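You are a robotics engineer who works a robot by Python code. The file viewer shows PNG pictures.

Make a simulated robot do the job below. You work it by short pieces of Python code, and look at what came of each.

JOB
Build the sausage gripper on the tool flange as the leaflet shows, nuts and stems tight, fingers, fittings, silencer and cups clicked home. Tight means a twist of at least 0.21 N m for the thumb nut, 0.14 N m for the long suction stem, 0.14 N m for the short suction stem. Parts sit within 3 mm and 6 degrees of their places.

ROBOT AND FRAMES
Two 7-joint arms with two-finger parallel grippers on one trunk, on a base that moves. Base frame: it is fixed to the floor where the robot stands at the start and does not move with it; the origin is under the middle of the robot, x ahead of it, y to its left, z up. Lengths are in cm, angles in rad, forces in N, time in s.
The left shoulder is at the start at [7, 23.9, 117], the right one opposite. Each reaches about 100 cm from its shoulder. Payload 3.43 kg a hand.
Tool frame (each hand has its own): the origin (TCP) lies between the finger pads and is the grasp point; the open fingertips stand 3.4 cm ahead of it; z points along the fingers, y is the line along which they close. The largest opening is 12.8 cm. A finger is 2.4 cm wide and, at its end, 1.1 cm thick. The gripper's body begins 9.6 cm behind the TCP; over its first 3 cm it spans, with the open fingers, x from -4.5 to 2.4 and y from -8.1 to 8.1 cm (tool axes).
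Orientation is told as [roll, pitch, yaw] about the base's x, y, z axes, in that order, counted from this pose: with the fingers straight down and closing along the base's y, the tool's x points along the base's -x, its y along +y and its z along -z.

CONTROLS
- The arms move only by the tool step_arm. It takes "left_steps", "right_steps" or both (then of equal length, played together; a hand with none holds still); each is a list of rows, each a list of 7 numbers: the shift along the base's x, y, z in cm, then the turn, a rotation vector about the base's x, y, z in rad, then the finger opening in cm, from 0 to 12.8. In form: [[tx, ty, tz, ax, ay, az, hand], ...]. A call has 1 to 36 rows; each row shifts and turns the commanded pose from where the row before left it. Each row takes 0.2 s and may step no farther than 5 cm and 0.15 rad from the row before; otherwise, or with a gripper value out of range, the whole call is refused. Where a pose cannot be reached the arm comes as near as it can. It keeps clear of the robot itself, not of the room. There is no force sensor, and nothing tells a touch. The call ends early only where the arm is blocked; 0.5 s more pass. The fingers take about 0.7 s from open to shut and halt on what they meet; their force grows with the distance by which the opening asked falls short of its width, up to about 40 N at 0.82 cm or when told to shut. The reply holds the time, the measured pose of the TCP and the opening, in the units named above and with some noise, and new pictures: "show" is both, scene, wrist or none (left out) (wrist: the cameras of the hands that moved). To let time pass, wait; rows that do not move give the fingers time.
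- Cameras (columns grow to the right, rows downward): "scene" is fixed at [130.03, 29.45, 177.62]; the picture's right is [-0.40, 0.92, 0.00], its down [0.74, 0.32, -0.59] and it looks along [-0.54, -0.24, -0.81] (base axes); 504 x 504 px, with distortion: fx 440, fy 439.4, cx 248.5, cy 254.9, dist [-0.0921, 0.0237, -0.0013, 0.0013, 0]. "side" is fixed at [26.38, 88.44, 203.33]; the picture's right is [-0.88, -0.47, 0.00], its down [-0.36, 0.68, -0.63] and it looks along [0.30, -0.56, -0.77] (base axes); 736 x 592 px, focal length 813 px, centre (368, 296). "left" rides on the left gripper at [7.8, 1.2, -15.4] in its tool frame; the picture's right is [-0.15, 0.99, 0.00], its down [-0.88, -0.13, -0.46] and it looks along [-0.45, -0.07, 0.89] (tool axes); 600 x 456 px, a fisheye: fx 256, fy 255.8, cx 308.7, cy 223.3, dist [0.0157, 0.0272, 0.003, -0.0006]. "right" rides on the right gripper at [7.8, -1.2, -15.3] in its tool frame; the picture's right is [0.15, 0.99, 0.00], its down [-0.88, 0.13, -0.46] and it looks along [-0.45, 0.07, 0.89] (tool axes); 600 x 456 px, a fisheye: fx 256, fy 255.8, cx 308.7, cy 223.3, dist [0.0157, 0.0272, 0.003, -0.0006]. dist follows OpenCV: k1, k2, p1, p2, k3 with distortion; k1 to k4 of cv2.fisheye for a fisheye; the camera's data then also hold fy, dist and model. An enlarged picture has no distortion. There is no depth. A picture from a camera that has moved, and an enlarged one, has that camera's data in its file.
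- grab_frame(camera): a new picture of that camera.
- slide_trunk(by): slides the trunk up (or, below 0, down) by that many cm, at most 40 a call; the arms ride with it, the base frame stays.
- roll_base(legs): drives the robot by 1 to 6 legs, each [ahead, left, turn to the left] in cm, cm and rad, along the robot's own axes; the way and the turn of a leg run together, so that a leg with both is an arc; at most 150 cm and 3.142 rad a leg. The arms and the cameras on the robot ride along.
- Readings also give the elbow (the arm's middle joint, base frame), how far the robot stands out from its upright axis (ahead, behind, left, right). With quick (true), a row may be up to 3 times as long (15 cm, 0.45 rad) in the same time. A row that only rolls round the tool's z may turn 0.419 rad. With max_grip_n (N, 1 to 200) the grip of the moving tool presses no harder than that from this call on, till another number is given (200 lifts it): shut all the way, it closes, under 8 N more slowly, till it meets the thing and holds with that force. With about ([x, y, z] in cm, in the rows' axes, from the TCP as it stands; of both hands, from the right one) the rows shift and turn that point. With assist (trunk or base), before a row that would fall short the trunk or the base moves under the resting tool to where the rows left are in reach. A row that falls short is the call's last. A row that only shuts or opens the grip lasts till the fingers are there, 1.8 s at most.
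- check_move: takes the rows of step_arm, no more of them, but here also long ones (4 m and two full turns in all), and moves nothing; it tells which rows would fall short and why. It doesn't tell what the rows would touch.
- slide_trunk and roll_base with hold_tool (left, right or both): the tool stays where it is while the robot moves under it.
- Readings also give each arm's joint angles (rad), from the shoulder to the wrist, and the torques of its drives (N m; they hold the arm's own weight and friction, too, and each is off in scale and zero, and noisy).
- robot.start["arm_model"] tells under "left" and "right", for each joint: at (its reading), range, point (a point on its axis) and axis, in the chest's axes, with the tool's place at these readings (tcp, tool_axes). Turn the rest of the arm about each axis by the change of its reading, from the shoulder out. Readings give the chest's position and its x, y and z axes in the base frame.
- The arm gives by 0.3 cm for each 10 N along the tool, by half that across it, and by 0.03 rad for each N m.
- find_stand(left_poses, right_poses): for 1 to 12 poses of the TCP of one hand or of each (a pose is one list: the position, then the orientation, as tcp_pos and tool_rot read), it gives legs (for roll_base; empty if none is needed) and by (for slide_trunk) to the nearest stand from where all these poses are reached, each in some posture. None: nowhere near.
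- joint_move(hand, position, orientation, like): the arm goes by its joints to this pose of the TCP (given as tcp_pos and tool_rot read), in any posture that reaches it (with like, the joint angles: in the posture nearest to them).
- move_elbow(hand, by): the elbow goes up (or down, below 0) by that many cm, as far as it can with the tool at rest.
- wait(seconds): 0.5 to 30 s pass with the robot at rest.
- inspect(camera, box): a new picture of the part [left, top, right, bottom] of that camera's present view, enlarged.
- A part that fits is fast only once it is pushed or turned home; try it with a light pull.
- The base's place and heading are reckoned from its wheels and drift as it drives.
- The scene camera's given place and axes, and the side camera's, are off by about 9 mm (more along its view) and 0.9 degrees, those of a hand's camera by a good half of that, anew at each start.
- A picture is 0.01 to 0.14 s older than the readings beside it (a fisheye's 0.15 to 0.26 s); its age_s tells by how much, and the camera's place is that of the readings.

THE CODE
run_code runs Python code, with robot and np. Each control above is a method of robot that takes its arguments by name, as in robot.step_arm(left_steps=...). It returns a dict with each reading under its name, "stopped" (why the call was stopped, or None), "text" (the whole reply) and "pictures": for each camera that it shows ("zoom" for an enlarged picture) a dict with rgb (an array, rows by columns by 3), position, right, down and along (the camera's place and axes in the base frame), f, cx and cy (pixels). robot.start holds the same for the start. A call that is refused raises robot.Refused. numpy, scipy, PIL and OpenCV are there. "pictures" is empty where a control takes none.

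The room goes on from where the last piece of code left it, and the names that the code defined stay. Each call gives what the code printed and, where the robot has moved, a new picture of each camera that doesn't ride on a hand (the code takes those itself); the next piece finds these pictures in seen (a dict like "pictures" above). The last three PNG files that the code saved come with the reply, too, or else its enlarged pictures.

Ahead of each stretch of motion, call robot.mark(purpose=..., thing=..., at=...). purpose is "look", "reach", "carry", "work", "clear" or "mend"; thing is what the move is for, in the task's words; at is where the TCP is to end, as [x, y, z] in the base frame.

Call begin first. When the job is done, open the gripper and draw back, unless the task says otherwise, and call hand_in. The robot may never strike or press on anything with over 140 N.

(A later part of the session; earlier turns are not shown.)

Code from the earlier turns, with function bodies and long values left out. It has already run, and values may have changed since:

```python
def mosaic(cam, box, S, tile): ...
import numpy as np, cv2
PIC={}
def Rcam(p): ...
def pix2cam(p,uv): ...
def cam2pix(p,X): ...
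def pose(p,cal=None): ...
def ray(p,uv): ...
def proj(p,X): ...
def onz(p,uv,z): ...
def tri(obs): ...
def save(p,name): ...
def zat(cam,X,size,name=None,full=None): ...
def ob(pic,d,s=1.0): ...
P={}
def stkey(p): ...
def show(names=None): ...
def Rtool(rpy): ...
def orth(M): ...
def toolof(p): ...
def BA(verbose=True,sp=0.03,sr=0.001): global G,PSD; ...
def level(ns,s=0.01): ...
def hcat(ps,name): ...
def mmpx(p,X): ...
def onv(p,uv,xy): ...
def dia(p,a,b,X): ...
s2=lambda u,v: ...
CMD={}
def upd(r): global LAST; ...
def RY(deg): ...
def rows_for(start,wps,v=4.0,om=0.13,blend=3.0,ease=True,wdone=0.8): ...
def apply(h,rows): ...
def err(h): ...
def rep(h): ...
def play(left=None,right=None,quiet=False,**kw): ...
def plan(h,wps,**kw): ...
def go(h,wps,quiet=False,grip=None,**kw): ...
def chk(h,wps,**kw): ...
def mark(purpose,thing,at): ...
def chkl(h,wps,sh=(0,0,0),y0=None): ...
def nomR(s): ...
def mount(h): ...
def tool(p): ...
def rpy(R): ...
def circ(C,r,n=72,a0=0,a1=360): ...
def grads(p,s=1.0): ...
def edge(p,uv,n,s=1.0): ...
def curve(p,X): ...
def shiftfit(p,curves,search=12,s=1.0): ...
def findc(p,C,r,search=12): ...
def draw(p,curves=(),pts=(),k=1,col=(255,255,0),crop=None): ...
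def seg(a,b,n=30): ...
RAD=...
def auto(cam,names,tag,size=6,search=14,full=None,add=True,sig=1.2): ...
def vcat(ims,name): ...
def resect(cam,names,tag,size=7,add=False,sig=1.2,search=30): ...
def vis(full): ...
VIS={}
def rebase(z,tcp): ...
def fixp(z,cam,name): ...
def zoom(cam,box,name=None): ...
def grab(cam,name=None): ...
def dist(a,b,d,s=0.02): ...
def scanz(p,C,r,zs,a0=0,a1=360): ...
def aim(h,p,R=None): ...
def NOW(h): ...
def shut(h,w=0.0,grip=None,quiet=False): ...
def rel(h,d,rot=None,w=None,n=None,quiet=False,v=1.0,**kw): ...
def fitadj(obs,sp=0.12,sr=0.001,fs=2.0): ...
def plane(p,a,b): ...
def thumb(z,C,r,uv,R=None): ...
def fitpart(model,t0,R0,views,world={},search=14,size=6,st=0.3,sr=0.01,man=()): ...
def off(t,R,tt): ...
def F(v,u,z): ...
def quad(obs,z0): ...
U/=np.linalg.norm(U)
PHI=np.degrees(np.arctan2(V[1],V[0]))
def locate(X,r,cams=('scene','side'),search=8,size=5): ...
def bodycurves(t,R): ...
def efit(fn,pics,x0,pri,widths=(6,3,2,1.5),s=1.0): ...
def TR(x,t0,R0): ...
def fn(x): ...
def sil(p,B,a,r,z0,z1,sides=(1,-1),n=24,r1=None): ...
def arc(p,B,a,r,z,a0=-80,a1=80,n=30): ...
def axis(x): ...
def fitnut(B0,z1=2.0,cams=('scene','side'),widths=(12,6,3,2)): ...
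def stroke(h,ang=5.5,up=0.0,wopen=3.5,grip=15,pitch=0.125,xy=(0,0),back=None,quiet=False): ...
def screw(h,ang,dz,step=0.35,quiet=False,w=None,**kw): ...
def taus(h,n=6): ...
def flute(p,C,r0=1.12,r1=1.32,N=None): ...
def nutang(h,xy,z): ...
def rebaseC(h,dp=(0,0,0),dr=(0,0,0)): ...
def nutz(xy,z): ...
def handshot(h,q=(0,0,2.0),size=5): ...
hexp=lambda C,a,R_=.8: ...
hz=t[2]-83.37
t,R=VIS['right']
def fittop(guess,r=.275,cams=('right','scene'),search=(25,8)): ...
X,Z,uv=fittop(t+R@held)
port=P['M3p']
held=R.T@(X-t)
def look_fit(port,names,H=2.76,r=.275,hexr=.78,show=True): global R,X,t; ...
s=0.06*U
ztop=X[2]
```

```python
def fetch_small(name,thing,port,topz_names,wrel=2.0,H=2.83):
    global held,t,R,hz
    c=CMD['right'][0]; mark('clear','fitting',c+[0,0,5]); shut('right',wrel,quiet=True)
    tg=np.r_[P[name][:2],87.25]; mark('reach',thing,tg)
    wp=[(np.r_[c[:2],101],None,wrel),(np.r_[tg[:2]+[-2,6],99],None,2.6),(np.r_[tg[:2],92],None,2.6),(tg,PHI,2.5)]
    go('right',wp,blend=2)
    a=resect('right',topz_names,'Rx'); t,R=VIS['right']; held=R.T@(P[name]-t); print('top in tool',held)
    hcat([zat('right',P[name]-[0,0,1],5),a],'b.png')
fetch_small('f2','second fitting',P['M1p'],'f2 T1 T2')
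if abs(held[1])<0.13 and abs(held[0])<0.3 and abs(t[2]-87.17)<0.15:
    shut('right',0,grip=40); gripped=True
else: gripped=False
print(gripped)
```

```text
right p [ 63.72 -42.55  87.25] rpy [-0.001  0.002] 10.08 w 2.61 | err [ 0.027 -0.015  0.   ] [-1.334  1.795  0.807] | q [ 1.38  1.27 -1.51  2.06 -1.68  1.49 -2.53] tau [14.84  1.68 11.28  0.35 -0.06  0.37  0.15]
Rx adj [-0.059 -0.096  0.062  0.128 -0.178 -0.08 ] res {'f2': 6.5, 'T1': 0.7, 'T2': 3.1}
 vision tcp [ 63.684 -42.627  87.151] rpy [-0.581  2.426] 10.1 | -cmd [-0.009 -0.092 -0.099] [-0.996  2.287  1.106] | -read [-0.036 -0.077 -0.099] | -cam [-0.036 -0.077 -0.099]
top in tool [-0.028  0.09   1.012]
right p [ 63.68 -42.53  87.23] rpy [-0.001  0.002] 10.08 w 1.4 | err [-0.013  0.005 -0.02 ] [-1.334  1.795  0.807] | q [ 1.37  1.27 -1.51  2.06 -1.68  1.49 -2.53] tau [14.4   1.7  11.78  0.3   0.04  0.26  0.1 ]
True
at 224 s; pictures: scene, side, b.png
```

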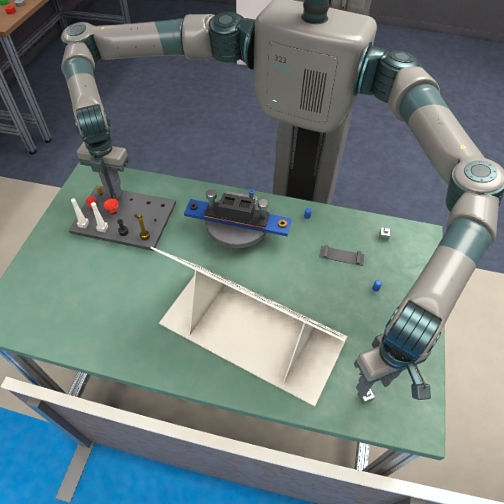

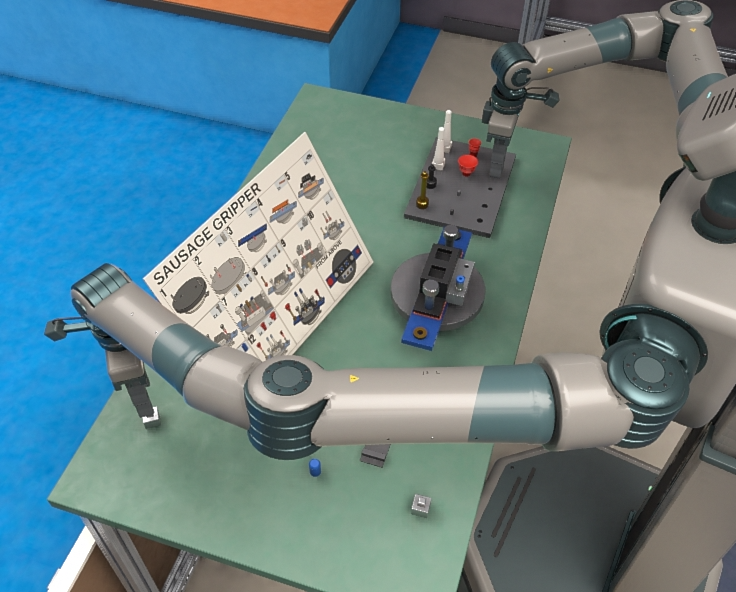

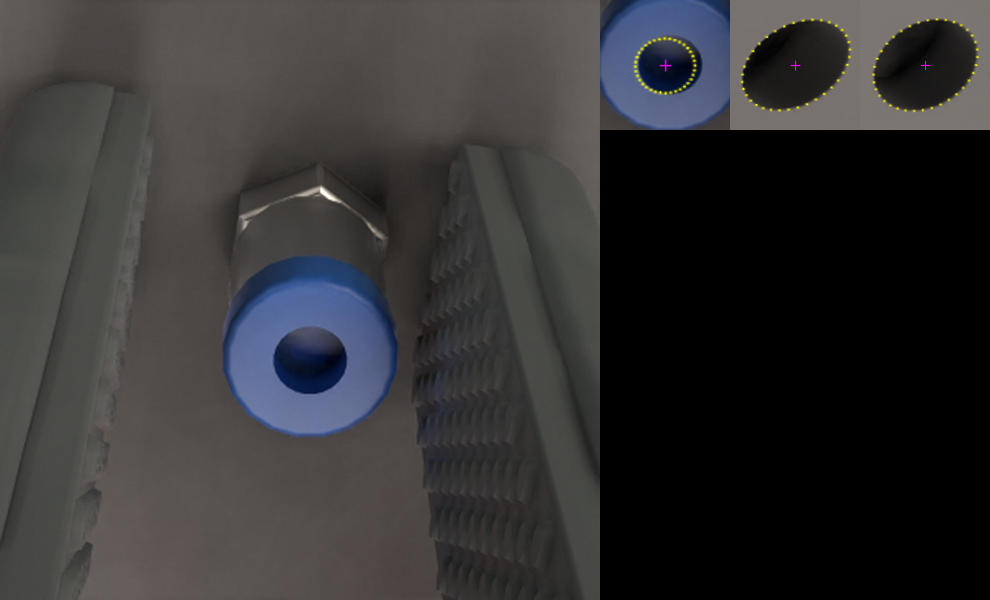

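```python
P['F3'],a=locate(np.array([55.2,-1.99,94.525]),.285);RAD['F3']=.285
held=np.array([held[0],0,held[2]])
def carry_small(port,thing,H=2.83,above=1.25):
    c=CMD['right'][0]; Rg=RY(PHI); tg=port+[0,0,H+above]-Rg@held
    mark('carry',thing,tg); e=np.array([0.02,-0.06,0])
    wp=[(c+[0,0,4],None,None),(np.r_[c[:2]+[-3,6],100.5],None,None),(np.r_[tg[:2]+[-0.5,-1],101],None,None),(tg+[0,0,2]-e,None,None),(tg-e,None,None)]
    go('right',wp,v=3.5,blend=2)
port=P['M1p']; carry_small(port,'second fitting')
d=look_fit(port,'F3 M2p Y K',H=2.83)
```

```text
located [55.159 -1.982 94.629] flange frame [-4.331  2.897  7.11 ] miss [0.003 0.003]
right p [55.94 -7.64 96.52] rpy [-0.003  0.002] 10.08 w 1.38 | err [-0.232  0.027 -0.257] [-3.303  1.445  0.809] | q [ 1.58  0.48 -1.47  2.32 -1.49  1.64 -1.47] tau [22.17 -1.09 10.39 -0.49  0.23  0.27  0.15]
Rx adj [ 0.033  0.13  -0.063 -0.08   0.368 -0.201] res {'F3': 0.6, 'M2p': 1.2, 'Y': 0.8, 'K': 0.2}
 vision tcp [56.011 -7.576 96.636] rpy [-1.051  3.93 ] 10.03 | -cmd [-0.161  0.091 -0.141] [-1.72   3.687 -0.185] | -read [0.071 0.064 0.116] | -cam [0.071 0.064 0.116]
top [56.118 -7.566 95.682] miss [0.01 0.01] in tool [-0.111 -0.008  0.953]
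off v,u [-0.073  0.171] shoulder above 1.167 cmd z - top 1.095
at 228 s; pictures: scene, side, a.png
```

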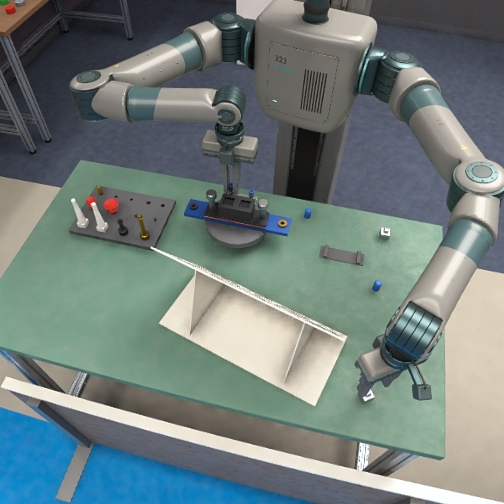

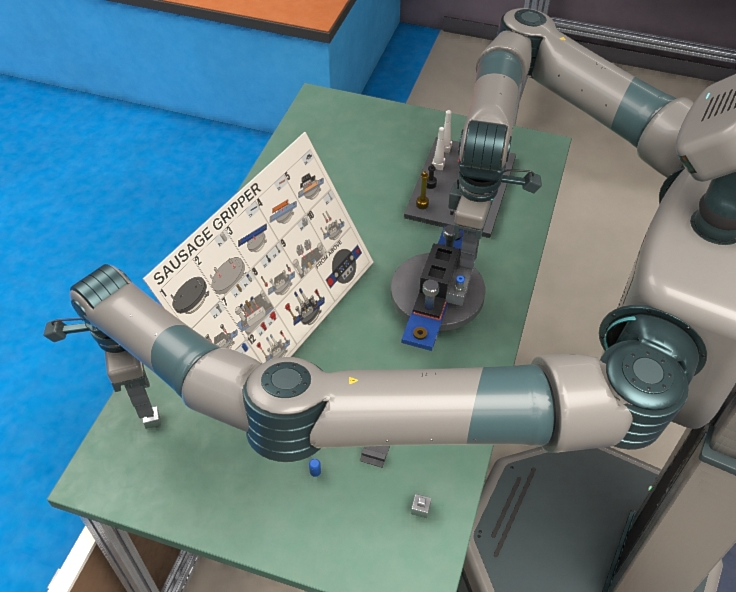

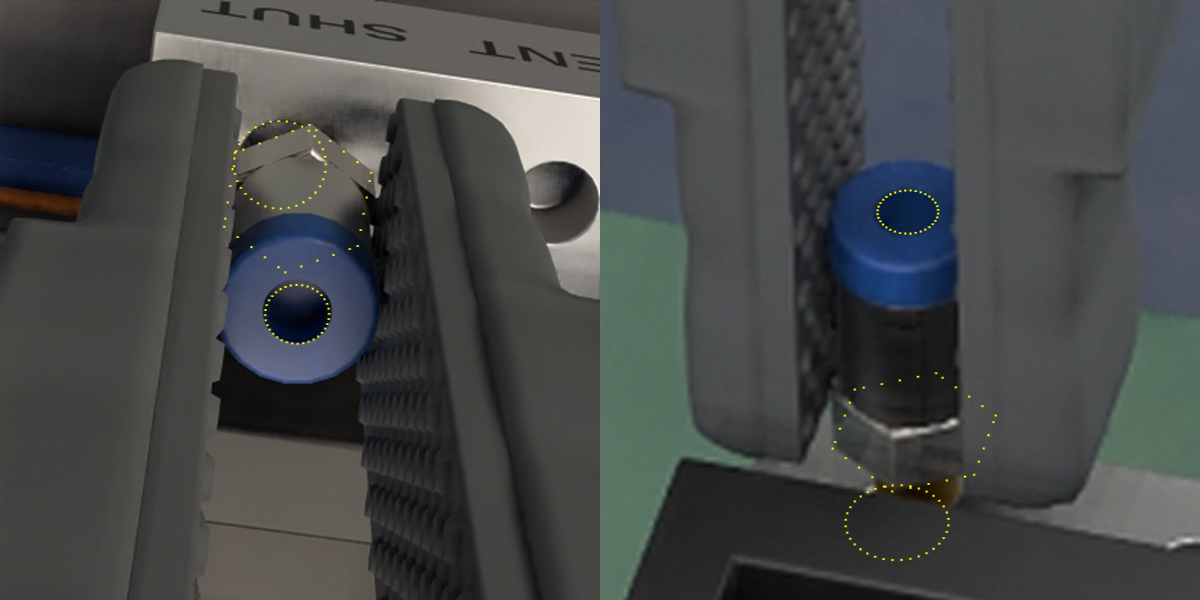

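```python
pp=P['M3p']
Z=[zat('right',pp+[0,0,1],4),zat('side',pp+[0,0,1],3)]
hcat([draw(Z[0],[hexp(pp,PHI,.78),circ(pp+[0,0,2.8],.285)]),draw(Z[1],[hexp(pp,PHI,.78),circ(pp+[0,0,2.8],.285)],k=2)[250:900,400:1050]],'a.png')
z=PIC['D15_f1']; q=np.r_[P['f1'][:2],83.39]
print('tray: top',onv(z,(378,238.5),q),'hex vertex',onv(z,(369,356),q+.78*np.array([np.cos(np.radians(PHI+120)),np.sin(np.radians(PHI+120)),0])))
PIC['d']=Z[1]; save(Z[1],'b.png')
```

```text
tray: top [86.173  0.003] hex vertex [83.44  -0.095]
at 228 s; pictures: a.png, b.png
```

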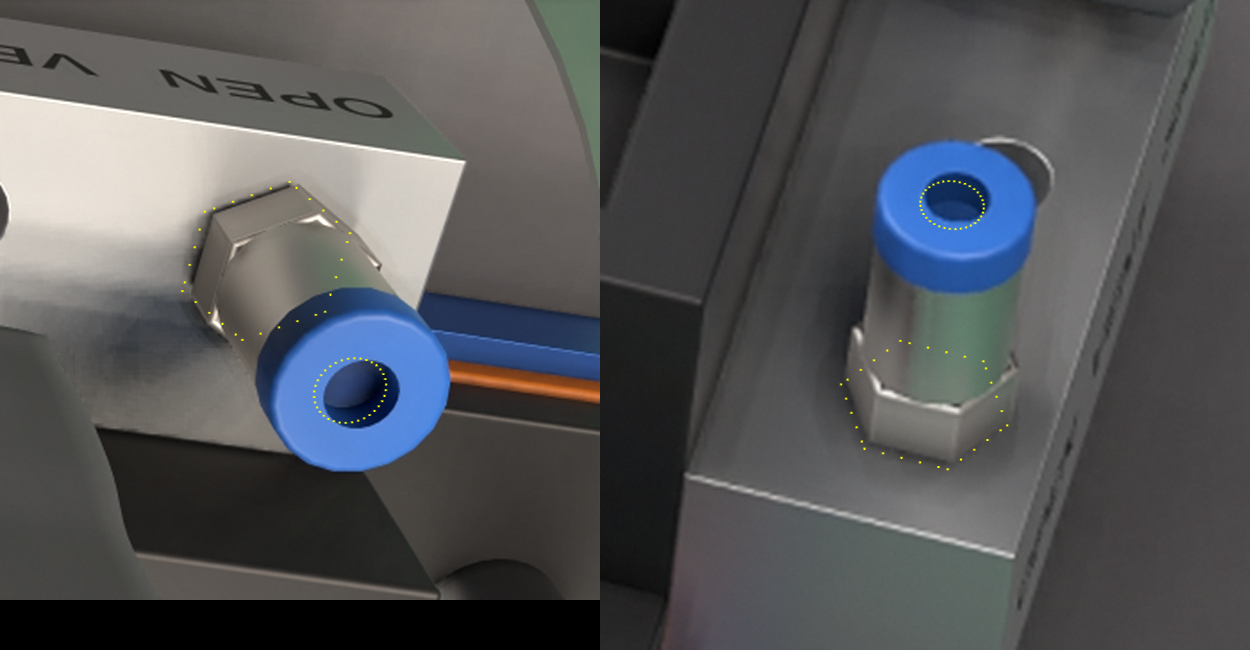

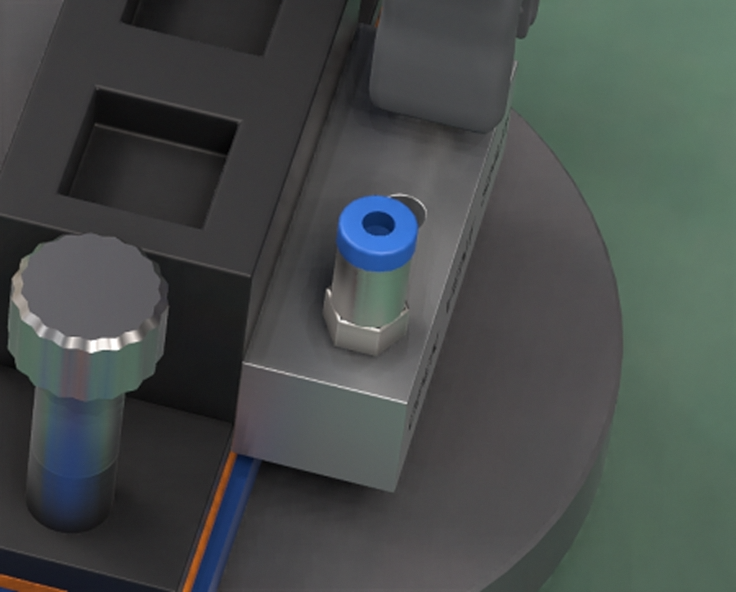

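```python
def ztop_scene(xy,z,r=.285,cam='scene'):
    p=zat(cam,np.r_[xy[:2],z],3); f=lambda x:[[circ(x,r,60),arc(p,x,np.array([0,0,1.]),.69,-.62,-75,20)]]
    uv,_=findc(p,np.r_[xy[:2],z],r,10); return onv(p,uv,xy)
mark('work','second fitting',np.r_[port[:2],95.4]); s=-d*0.95
play(right=[[s[0],s[1],-0.15,0,0,0,0],[0,0,-0.15,0,0,0,0]])
d=look_fit(port,'F3 M2p Y K',H=2.83)
if np.linalg.norm(d[:2])<0.13:
    s=-d*0.6
    play(right=[[s[0],s[1],-0.15,0,0,0,0],[0,0,-0.3,0,0,0,0],[0,0,-0.3,0,0,0,0],[0,0,-0.2,0,0,0,0]])
    d=look_fit(port,'F3 M2p Y K',H=2.83); print('scene z',ztop_scene(port,X[2]),'first',ztop_scene(P['M3p'],94.6))
```

```text
right p [56.19 -7.8  96.34] rpy [-0.001  0.002] 10.08 w 1.38 | err [-0.079  0.014 -0.137] [-1.334  1.795  0.807] | q [ 1.58  0.49 -1.48  2.32 -1.5   1.64 -1.48] tau [21.53 -1.32  9.9  -1.1   0.    0.18  0.14]
Rx adj [ 0.009  0.06  -0.084  0.    -0.147 -0.414] res {'F3': 0.7, 'M2p': 0.5, 'Y': 0.6, 'K': 0.3}
 vision tcp [56.203 -7.79  96.442] rpy [0.618 4.808] 10.09 | -cmd [-0.066  0.025 -0.035] [-0.232  4.842  0.95 ] | -read [0.013 0.01  0.102] | -cam [0.013 0.01  0.102]
top [56.336 -7.771 95.424] miss [0.012 0.012] in tool [-0.139 -0.006  1.017]
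off v,u [ 0.106 -0.069] shoulder above 0.909 cmd z - top 1.053
right p [56.1  -7.69 95.4 ] rpy [-0.003  0.004] 10.08 w 1.38 | err [-0.099  0.095 -0.127] [-3.653  3.414  0.812] | q [ 1.56  0.48 -1.49  2.32 -1.52  1.64 -1.48] tau [22.04 -1.54  9.43 -1.18 -0.66  0.66  0.18]
Rx adj [-0.047  0.059 -0.094 -0.001  0.268  0.242] res {'F3': 0.5, 'M2p': 1.0, 'Y': 0.5, 'K': 0.5}
 vision tcp [56.123 -7.727 95.511] rpy [-3.279  6.336] 10.07 | -cmd [-0.075  0.058 -0.016] [-4.335  5.666  0.647] | -read [ 0.023 -0.037  0.111] | -cam [ 0.023 -0.037  0.111]
top [56.219 -7.714 94.553] miss [0.007 0.007] in tool [-0.102 -0.001  0.957]
off v,u [0.001 0.008] shoulder above 0.038 cmd z - top 0.974
scene z [94.552  0.014] first [94.659  0.047]
at 230 s; pictures: scene, side, a.png
```

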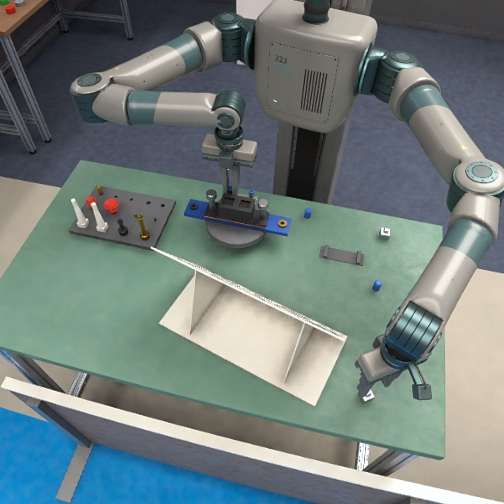

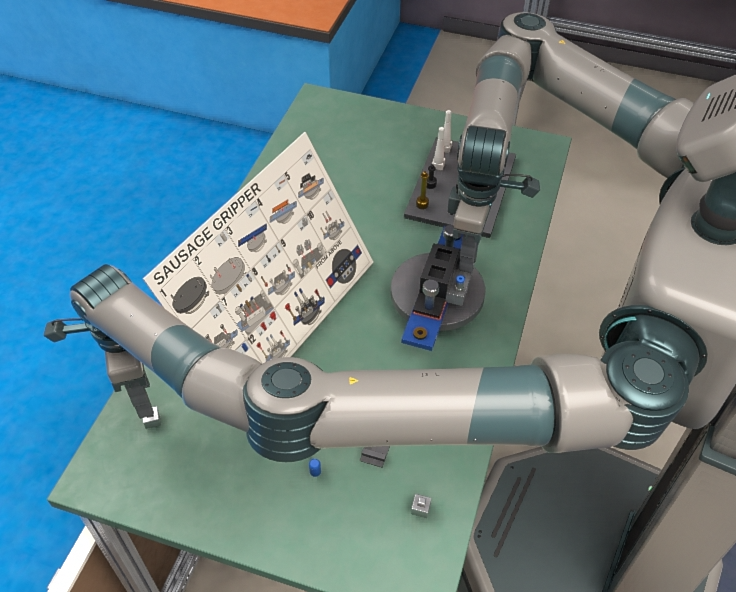

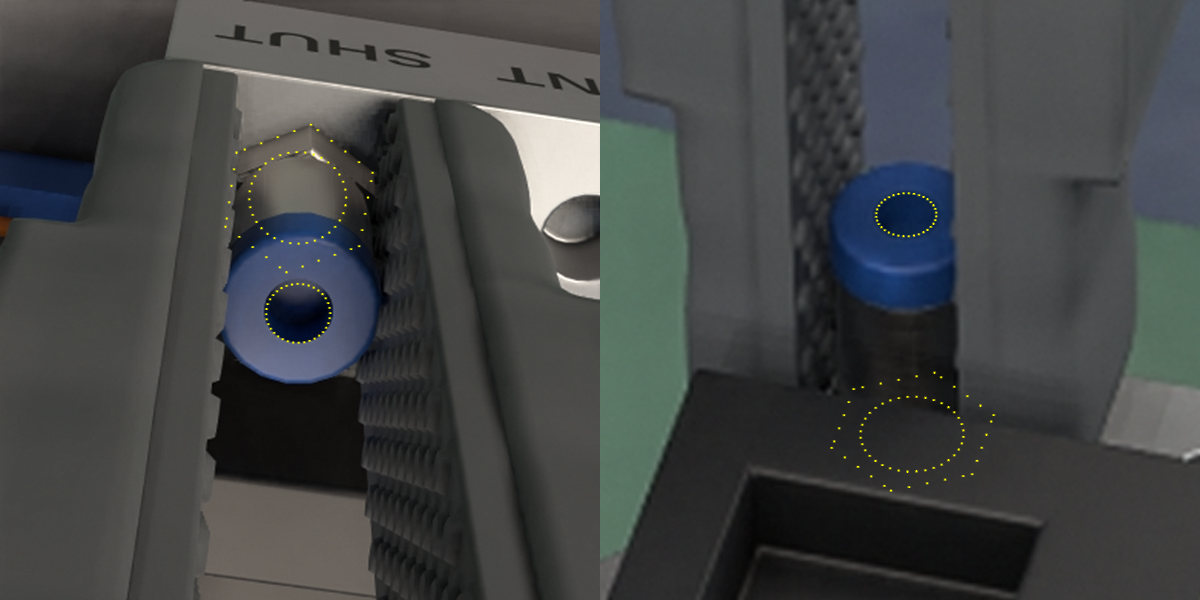

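```python
def zz(port,z,r=.285):
    a=ztop_scene(port,z,r); print('   scene z %.3f lat %.3f | cmd z - top %.3f'%(a[0],a[1],CMD['right'][0][2]-a[0])); return a[0]
for dz in(-0.45,-0.45,-0.45):
    rel('right',[0,0,dz],n=2); z=zz(port,94.5)
```

```text
right p [56.09 -7.69 95.4 ] rpy [-0.003  0.002] 10.08 w 1.38 | err [-0.109  0.095  0.323] [-3.303  1.445  0.809] | q [ 1.56  0.48 -1.49  2.32 -1.52  1.64 -1.48] tau [18.6  -0.41  7.62 -0.92 -0.56  0.37  0.14]
   scene z 94.557 lat 0.008 | cmd z - top 0.520
right p [56.09 -7.69 95.4 ] rpy [-0.001 -0.001] 10.08 w 1.34 | err [-0.109  0.095  0.773] [-0.81  -1.159  0.805] | q [ 1.56  0.48 -1.48  2.32 -1.53  1.64 -1.48] tau [13.98 -0.64  3.69 -1.67 -0.98  0.2   0.14]
   scene z 94.557 lat 0.015 | cmd z - top 0.070
right p [56.08 -7.7  95.39] rpy [ 0.001 -0.002] 10.08 w 1.36 | err [-0.119  0.085  1.213] [ 1.334 -1.795  0.807] | q [ 1.56  0.49 -1.48  2.32 -1.53  1.64 -1.49] tau [11.4  -1.05  0.83 -1.8  -1.47  0.53  0.24]
   scene z 94.557 lat 0.008 | cmd z - top -0.380
at 232 s; pictures: scene, side, 815_zoom.png, 818_zoom.png, 821_zoom.png
```

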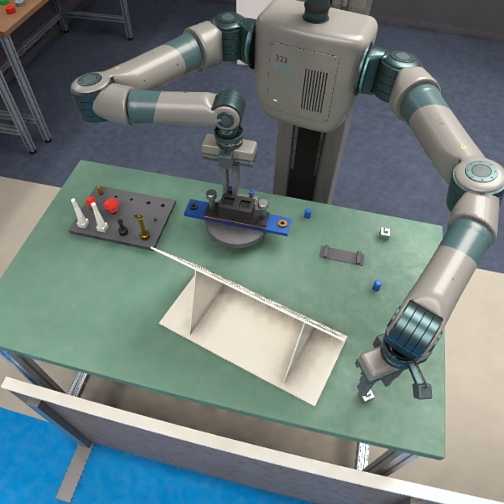

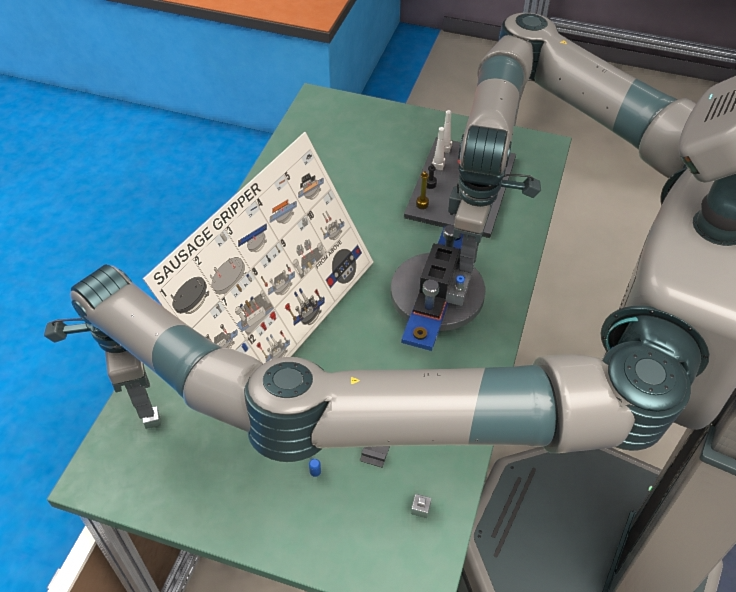

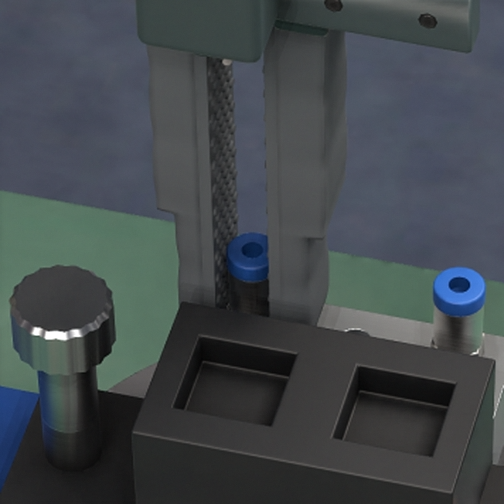

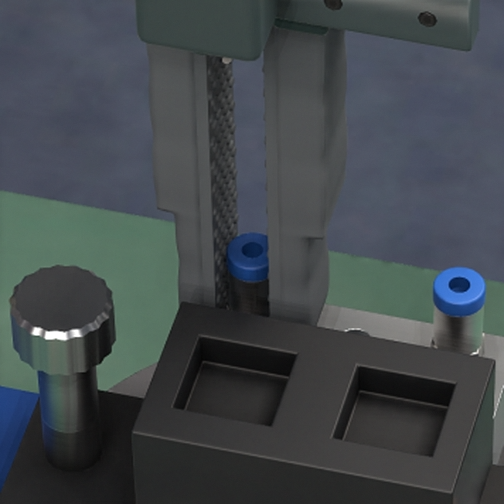

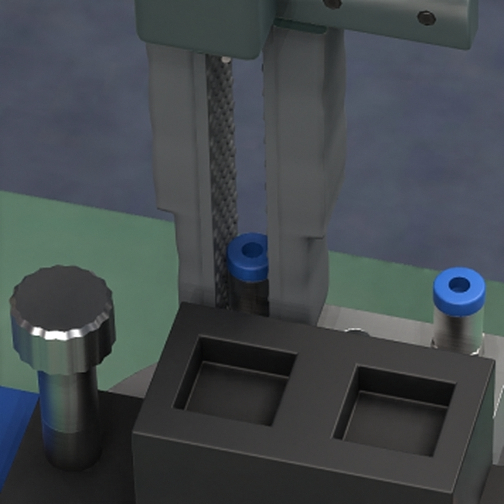

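```python
rel('right',[0,0,z+1.35-CMD['right'][0][2]],n=4); z1=zz(port,94.55)
if z1-z<0.2:
    rel('right',[0,0,0.22],n=1); z2=zz(port,94.6)
save(zat('right',port+[0,0,1],4),'a.png')
```

```text
right p [56.19 -7.71 95.74] rpy [0.002 0.001] 10.08 w 1.36 | err [-0.009  0.075 -0.167] [1.795 1.334 0.805] | q [ 1.56  0.49 -1.48  2.32 -1.52  1.64 -1.48] tau [22.98 -0.18 10.6  -1.83 -0.12  0.75  0.14]
   scene z 94.916 lat -0.060 | cmd z - top 0.991
at 234 s; pictures: scene, side, a.png
```

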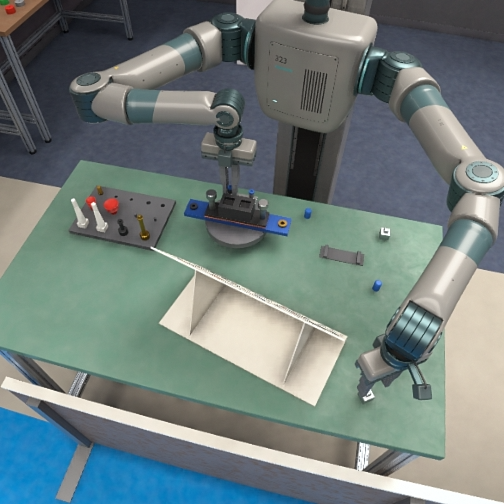

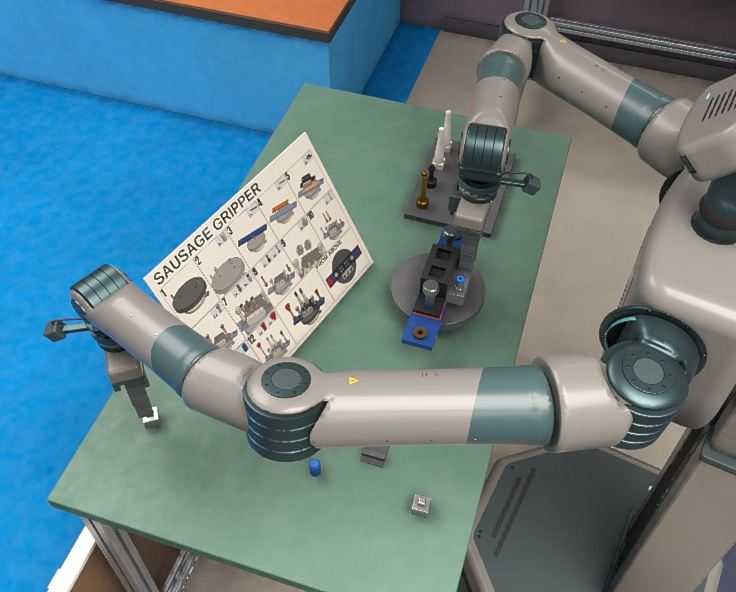

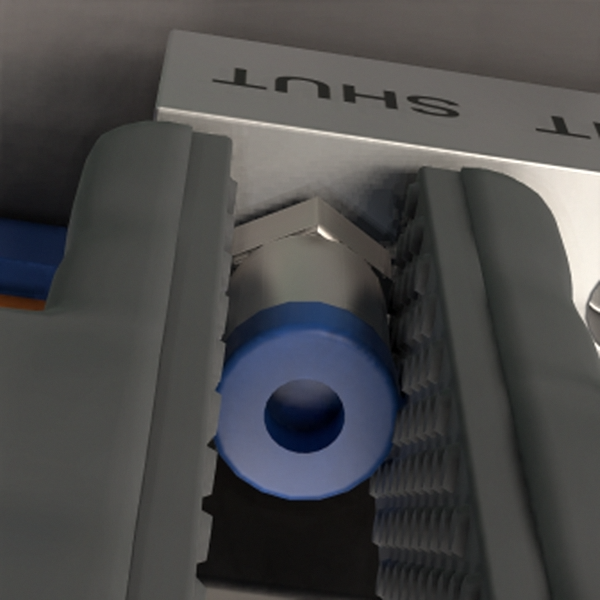

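```python
mark('mend','second fitting',np.r_[port[:2],95.4])
rel('right',[0,0,0.65],n=2)
d=look_fit(port,'F3 M2p Y K',H=2.85)
s=-d*0.6
play(right=[[s[0],s[1],-0.2,0,0,0,0],[0,0,-0.3,0,0,0,0],[0,0,94.75-X[2]+0.5,0,0,0,0]]); z=zz(port,94.75)
for i in range(4):
    rel('right',[0,0,-0.09],n=1); z=zz(port,z-0.05)
```

```text
right p [56.1  -7.8  96.46] rpy [0. 0.] 10.08 w 1.36 | err [-0.099 -0.015 -0.097] [ 0.    -0.     0.806] | q [ 1.57  0.49 -1.47  2.32 -1.5   1.65 -1.48] tau [22.73 -1.86 10.42 -1.33  0.19  0.26  0.16]
Rx adj [-0.118  0.059  0.05  -0.002 -0.416  0.195] res {'F3': 1.2, 'M2p': 0.8, 'Y': 0.4, 'K': 0.3}
 vision tcp [56.211 -7.894 96.442] rpy [0.235 1.137] 10.06 | -cmd [ 0.012 -0.109 -0.115] [0.033 1.161 0.468] | -read [ 0.111 -0.094 -0.018] | -cam [ 0.111 -0.094 -0.018]
top [56.297 -7.864 95.552] miss [0.006 0.006] in tool [-0.092  0.014  0.89 ]
off v,u [ 0.052 -0.154] shoulder above 1.017 cmd z - top 1.005
right p [56.14 -7.77 95.63] rpy [0.002 0.002] 10.08 w 1.36 | err [-0.012 -0.07  -0.125] [1.62  2.319 0.804] | q [ 1.56  0.49 -1.48  2.32 -1.52  1.64 -1.48] tau [21.8  -0.7  10.05 -0.76 -0.21  0.35  0.07]
   scene z 94.818 lat -0.046 | cmd z - top 0.937
right p [56.14 -7.78 95.54] rpy [0.    0.002] 10.08 w 1.36 | err [-0.012 -0.08  -0.125] [-0.349  1.969  0.806] | q [ 1.57  0.48 -1.49  2.32 -1.52  1.63 -1.48] tau [22.74 -1.36 10.09 -0.74 -0.26  0.22  0.21]
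   scene z 94.693 lat -0.022 | cmd z - top 0.972
right p [56.1  -7.71 95.62] rpy [0. 0.] 10.08 w 1.36 | err [-0.052 -0.01   0.045] [ 0.    -0.     0.806] | q [ 1.57  0.48 -1.5   2.33 -1.53  1.63 -1.48] tau [22.11 -1.06 10.04 -0.92 -0.07  0.21  0.21]
   scene z 94.671 lat 0.007 | cmd z - top 0.904
right p [56.1  -7.74 95.61] rpy [0. 0.] 10.08 w 1.36 | err [-0.052 -0.04   0.125] [ 0.    -0.     0.806] | q [ 1.57  0.49 -1.5   2.33 -1.53  1.63 -1.48] tau [21.76 -0.89  9.62 -0.84 -0.06  0.34  0.11]
   scene z 94.678 lat 0.015 | cmd z - top 0.807
right p [56.12 -7.74 95.59] rpy [0. 0.] 10.08 w 1.36 | err [-0.032 -0.04   0.195] [ 0.    -0.     0.806] | q [ 1.57  0.49 -1.5   2.32 -1.53  1.63 -1.48] tau [21.2  -1.51  9.02 -1.31 -0.23  0.31  0.18]
   scene z 94.658 lat -0.027 | cmd z - top 0.737
at 238 s; pictures: scene, side, a.png
```

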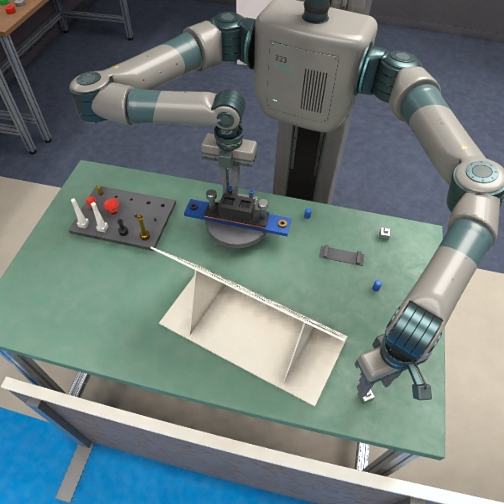

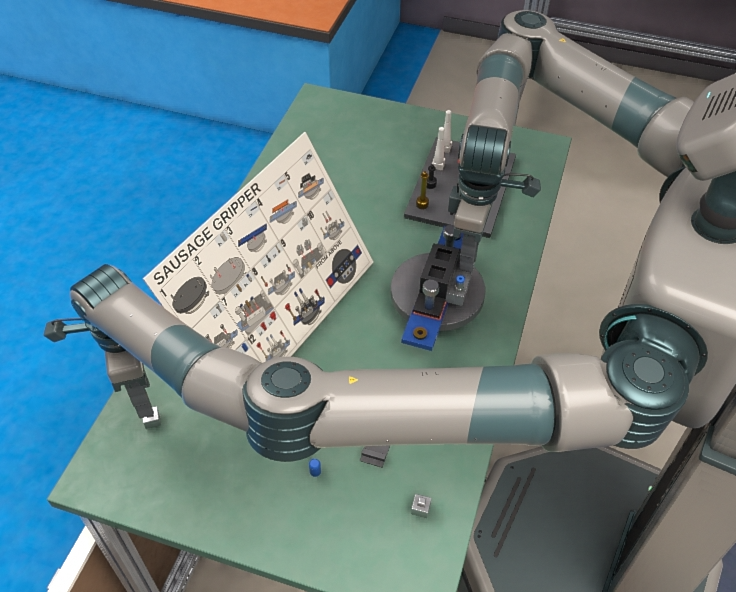

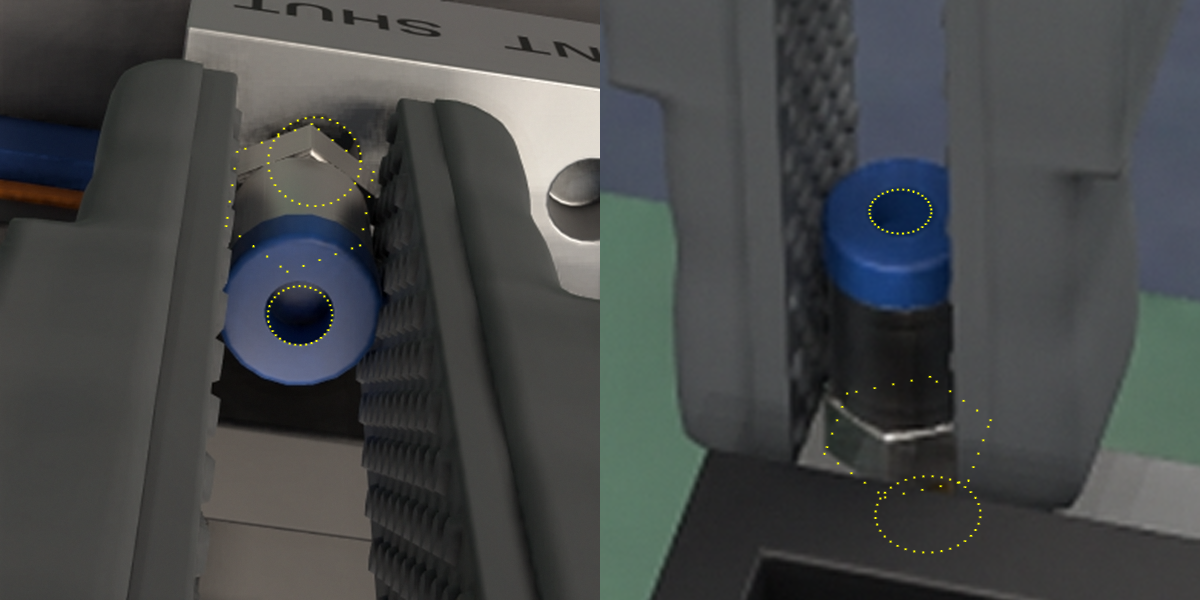

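```python
for i in range(5):
    rel('right',[0,0,-0.1],n=1); z=zz(port,z-0.03)
    if z<94.58: break
```

```text
right p [56.09 -7.74 95.48] rpy [0.    0.002] 10.08 w 1.36 | err [-0.062 -0.04   0.185] [-0.349  1.969  0.806] | q [ 1.56  0.48 -1.5   2.32 -1.53  1.63 -1.48] tau [20.5  -1.61  8.89 -1.22 -0.63  0.32  0.16]
   scene z 94.570 lat 0.006 | cmd z - top 0.725
at 238 s; pictures: scene, side, 857_zoom.png
```

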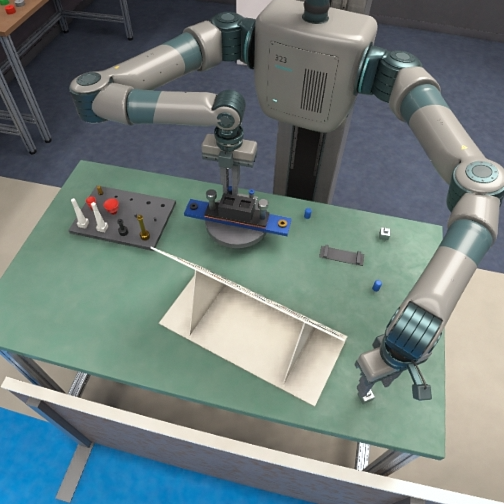

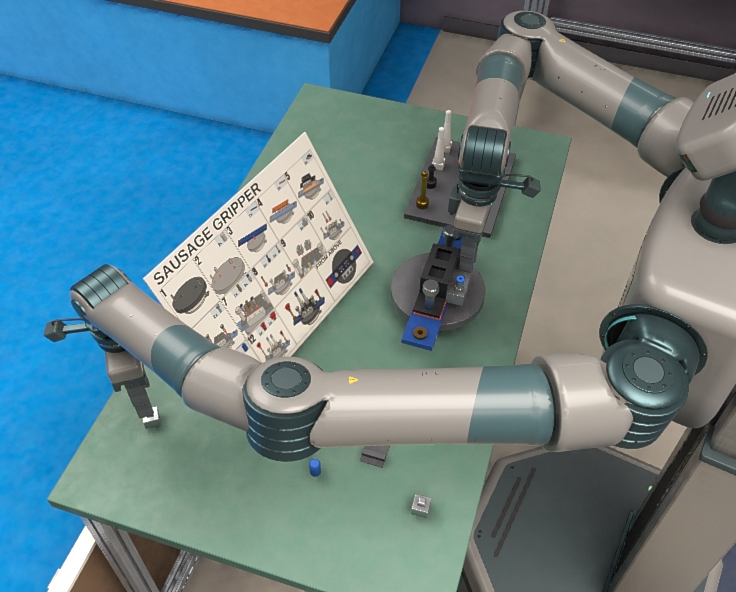

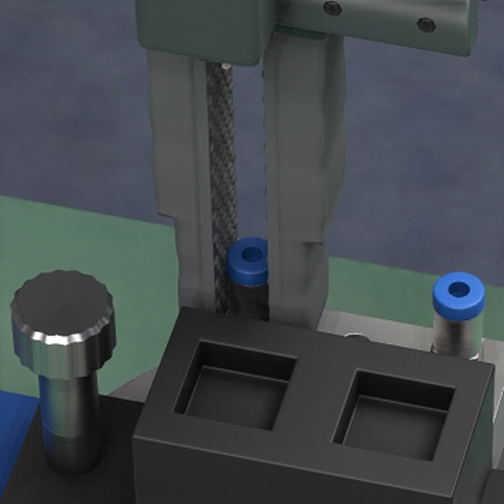

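```python
rel('right',[0,0,-0.25],n=1); z=zz(port,94.55)
dz=z+1.12-CMD['right'][0][2]
play(right=[[0,0,dz*k,0,0,0,0] for k in(.45,.3,.17,.08)]); z1=zz(port,94.55)
print('held' if z1-z<0.04 else 'FREE')
```

```text
right p [56.09 -7.74 95.48] rpy [-0.002  0.   ] 10.08 w 1.36 | err [-0.062 -0.04   0.435] [-1.969 -0.349  0.806] | q [ 1.56  0.48 -1.5   2.32 -1.53  1.63 -1.48] tau [18.57 -2.07  7.06 -1.05 -0.51  0.12  0.21]
   scene z 94.549 lat 0.021 | cmd z - top 0.496
right p [56.09 -7.74 95.48] rpy [0.    0.002] 10.08 w 1.36 | err [-0.062 -0.04  -0.189] [-0.349  1.969  0.806] | q [ 1.56  0.48 -1.5   2.32 -1.53  1.63 -1.48] tau [23.66 -0.33 11.31 -1.57 -0.49  0.62  0.15]
   scene z 94.550 lat 0.014 | cmd z - top 1.120
held
at 239 s; pictures: scene, side, 861_zoom.png, 864_zoom.png
```

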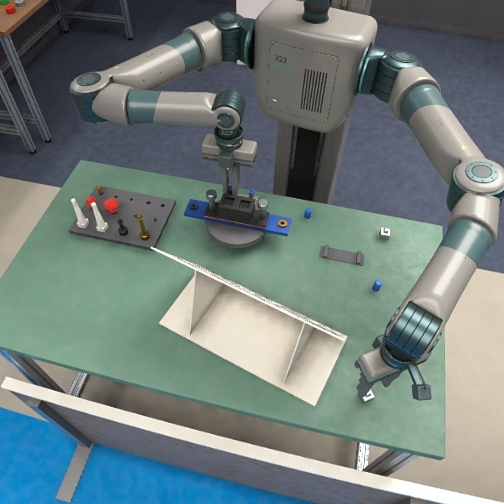

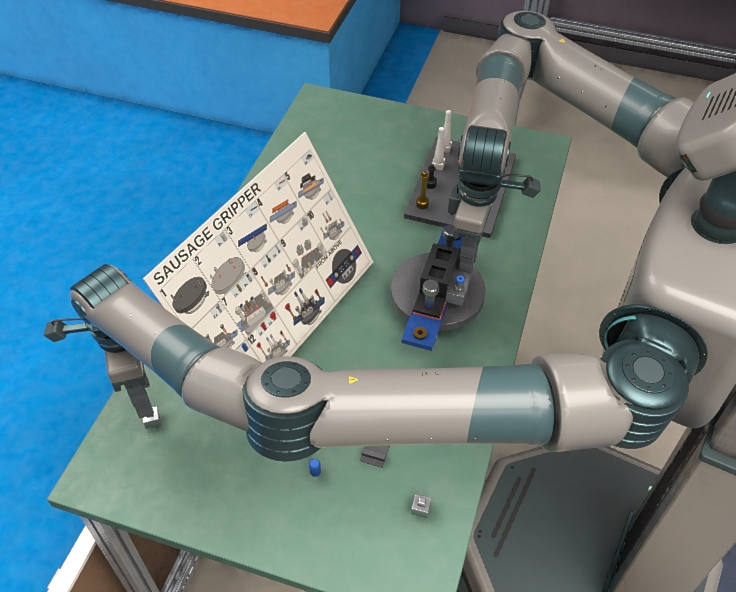

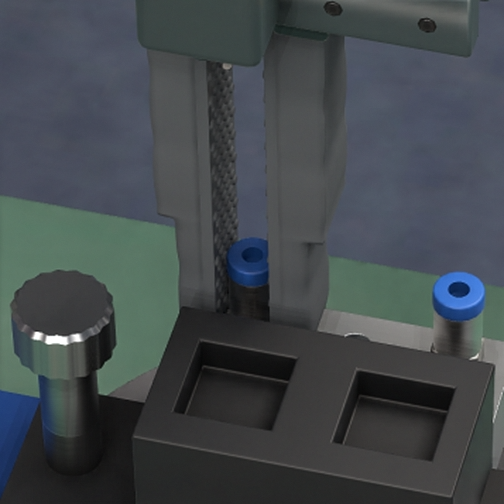

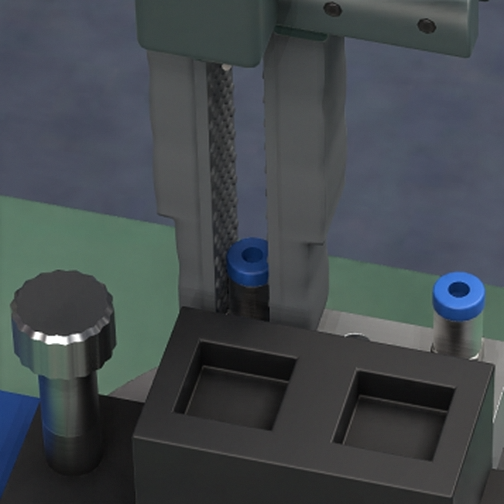

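```python
rel('right',[0,0,-0.27],n=1,quiet=True); shut('right',2.0,quiet=True)
c=CMD['right'][0]; tg=np.r_[P['M3p'][:2],95.65]; mark('mend','first fitting',tg)
go('right',[(np.r_[c[:2],99.6],None,2.0),(np.r_[tg[:2],99.6],None,2.4),(tg,None,2.4)],v=2.5,blend=1.0)
print('second after release',ztop_scene(P['M1p'],94.55))
P['F1']=np.r_[P['M1p'][:2],94.545];RAD['F1']=.285
resect('right','F1 M2p Y K','Rx'); t,R=VIS['right']; held=R.T@(np.r_[P['M3p'][:2],94.65]-t); print(held)
hcat([zat('right',P['M3p']+[0,0,1],9),zat('scene',P['M2p']+[0,0,2],8)],'a.png')
```

```text
right p [55.16 -1.94 95.7 ] rpy [-0.003  0.004] 10.14 w 2.36 | err [-0.044  0.071  0.05 ] [-3.654  3.413  1.812] | q [ 1.58  0.33 -1.51  2.26 -1.52  1.62 -1.38] tau [23.65 -1.9  10.77 -0.99 -0.02  0.28  0.09]
second after release [94.549  0.021]
Rx adj [-0.104  0.001  0.012  0.014  0.063 -0.293] res {'F1': 2.7, 'M2p': 1.8, 'Y': 6.0, 'K': 0.4}
 vision tcp [55.198 -2.036 95.69 ] rpy [-1.787  1.832] 9.97 | -cmd [-0.006 -0.024  0.04 ] [-2.078  1.494 -1.139] | -read [ 0.038 -0.096 -0.01 ] | -cam [ 0.038 -0.096 -0.01 ]
[-0.012  0.025  1.04 ]
at 243 s; pictures: scene, side, a.png
```

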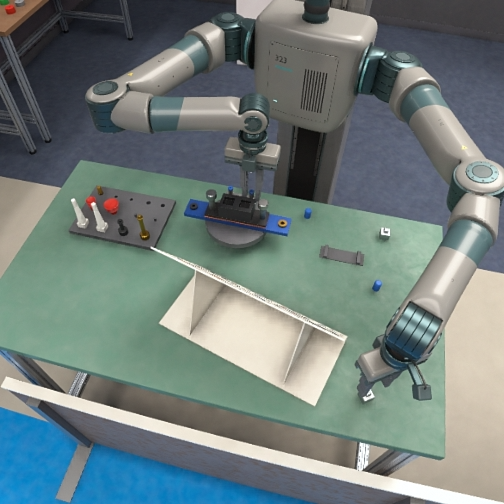

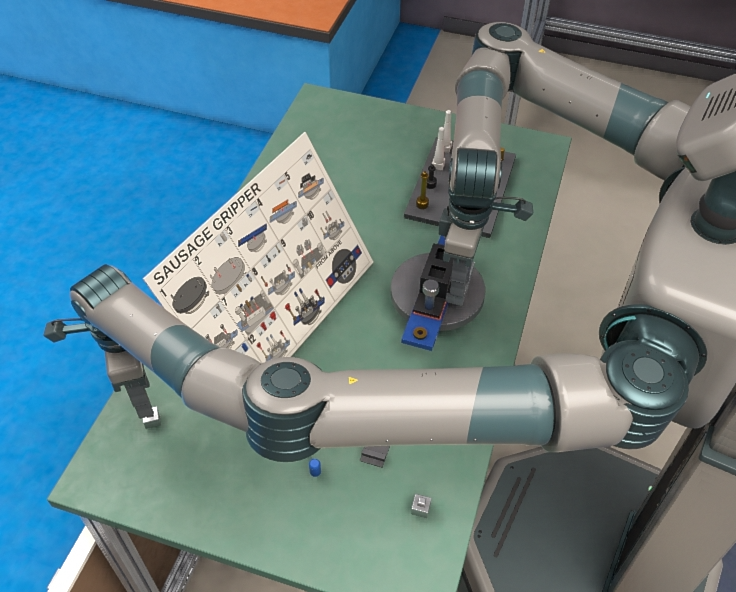

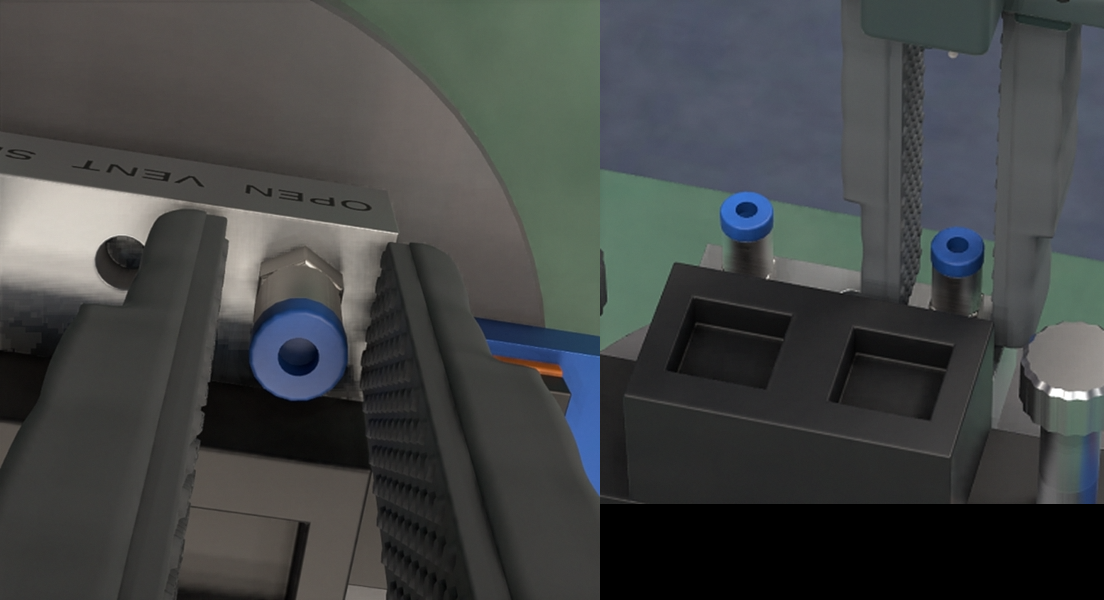

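```python
def press_pull(port,z,neutral,seat,r=.285,press=0.6,pull=0.15):
    """neutral: cmd z - top when free"""
    dz=seat+neutral-press-CMD['right'][0][2]
    n=max(2,int(np.ceil(-dz/0.3))); rel('right',[0,0,dz],n=n); z=zz(port,seat,r)
    if z>seat+0.07: print('NOT DOWN'); return False
    dz=z+neutral+pull-CMD['right'][0][2]
    play(right=[[0,0,dz*k,0,0,0,0] for k in(.45,.3,.17,.08)]); z1=zz(port,z,r)
    ok=z1-z<0.04; print('held' if ok else 'FREE'); return ok
port=P['M3p']; shut('right',0,grip=40); z=zz(port,94.65); neutral=CMD['right'][0][2]-z
ok=press_pull(port,z,neutral,94.54)
```

```text
right p [55.16 -1.92 95.67] rpy [-0.003 -0.004] 10.08 w 1.39 | err [-0.044  0.091  0.02 ] [-2.255 -4.463  0.8  ] | q [ 1.58  0.33 -1.51  2.26 -1.53  1.62 -1.38] tau [23.12 -2.5  10.15 -0.71 -0.06  0.11  0.2 ]
   scene z 94.680 lat 0.033 | cmd z - top 0.970
right p [55.18 -2.   95.62] rpy [-0.003 -0.007] 10.14 w 1.39 | err [-0.024  0.011  0.71 ] [-1.727 -7.417  1.795] | q [ 1.58  0.33 -1.51  2.26 -1.54  1.62 -1.38] tau [16.37 -2.98  5.84 -0.97  0.17 -0.09  0.16]
   scene z 94.531 lat 0.027 | cmd z - top 0.379
right p [55.19 -2.01 95.62] rpy [-0.001 -0.007] 10.03 w 1.37 | err [-0.014  0.001 -0.031] [ 0.235 -7.067 -0.198] | q [ 1.58  0.33 -1.51  2.26 -1.53  1.62 -1.38] tau [23.32 -1.86 10.57 -0.41  0.51  0.27  0.19]
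   scene z 94.523 lat 0.027 | cmd z - top 1.129
held
at 245 s; pictures: scene, side, 883_zoom.png, 886_zoom.png, 889_zoom.png
```

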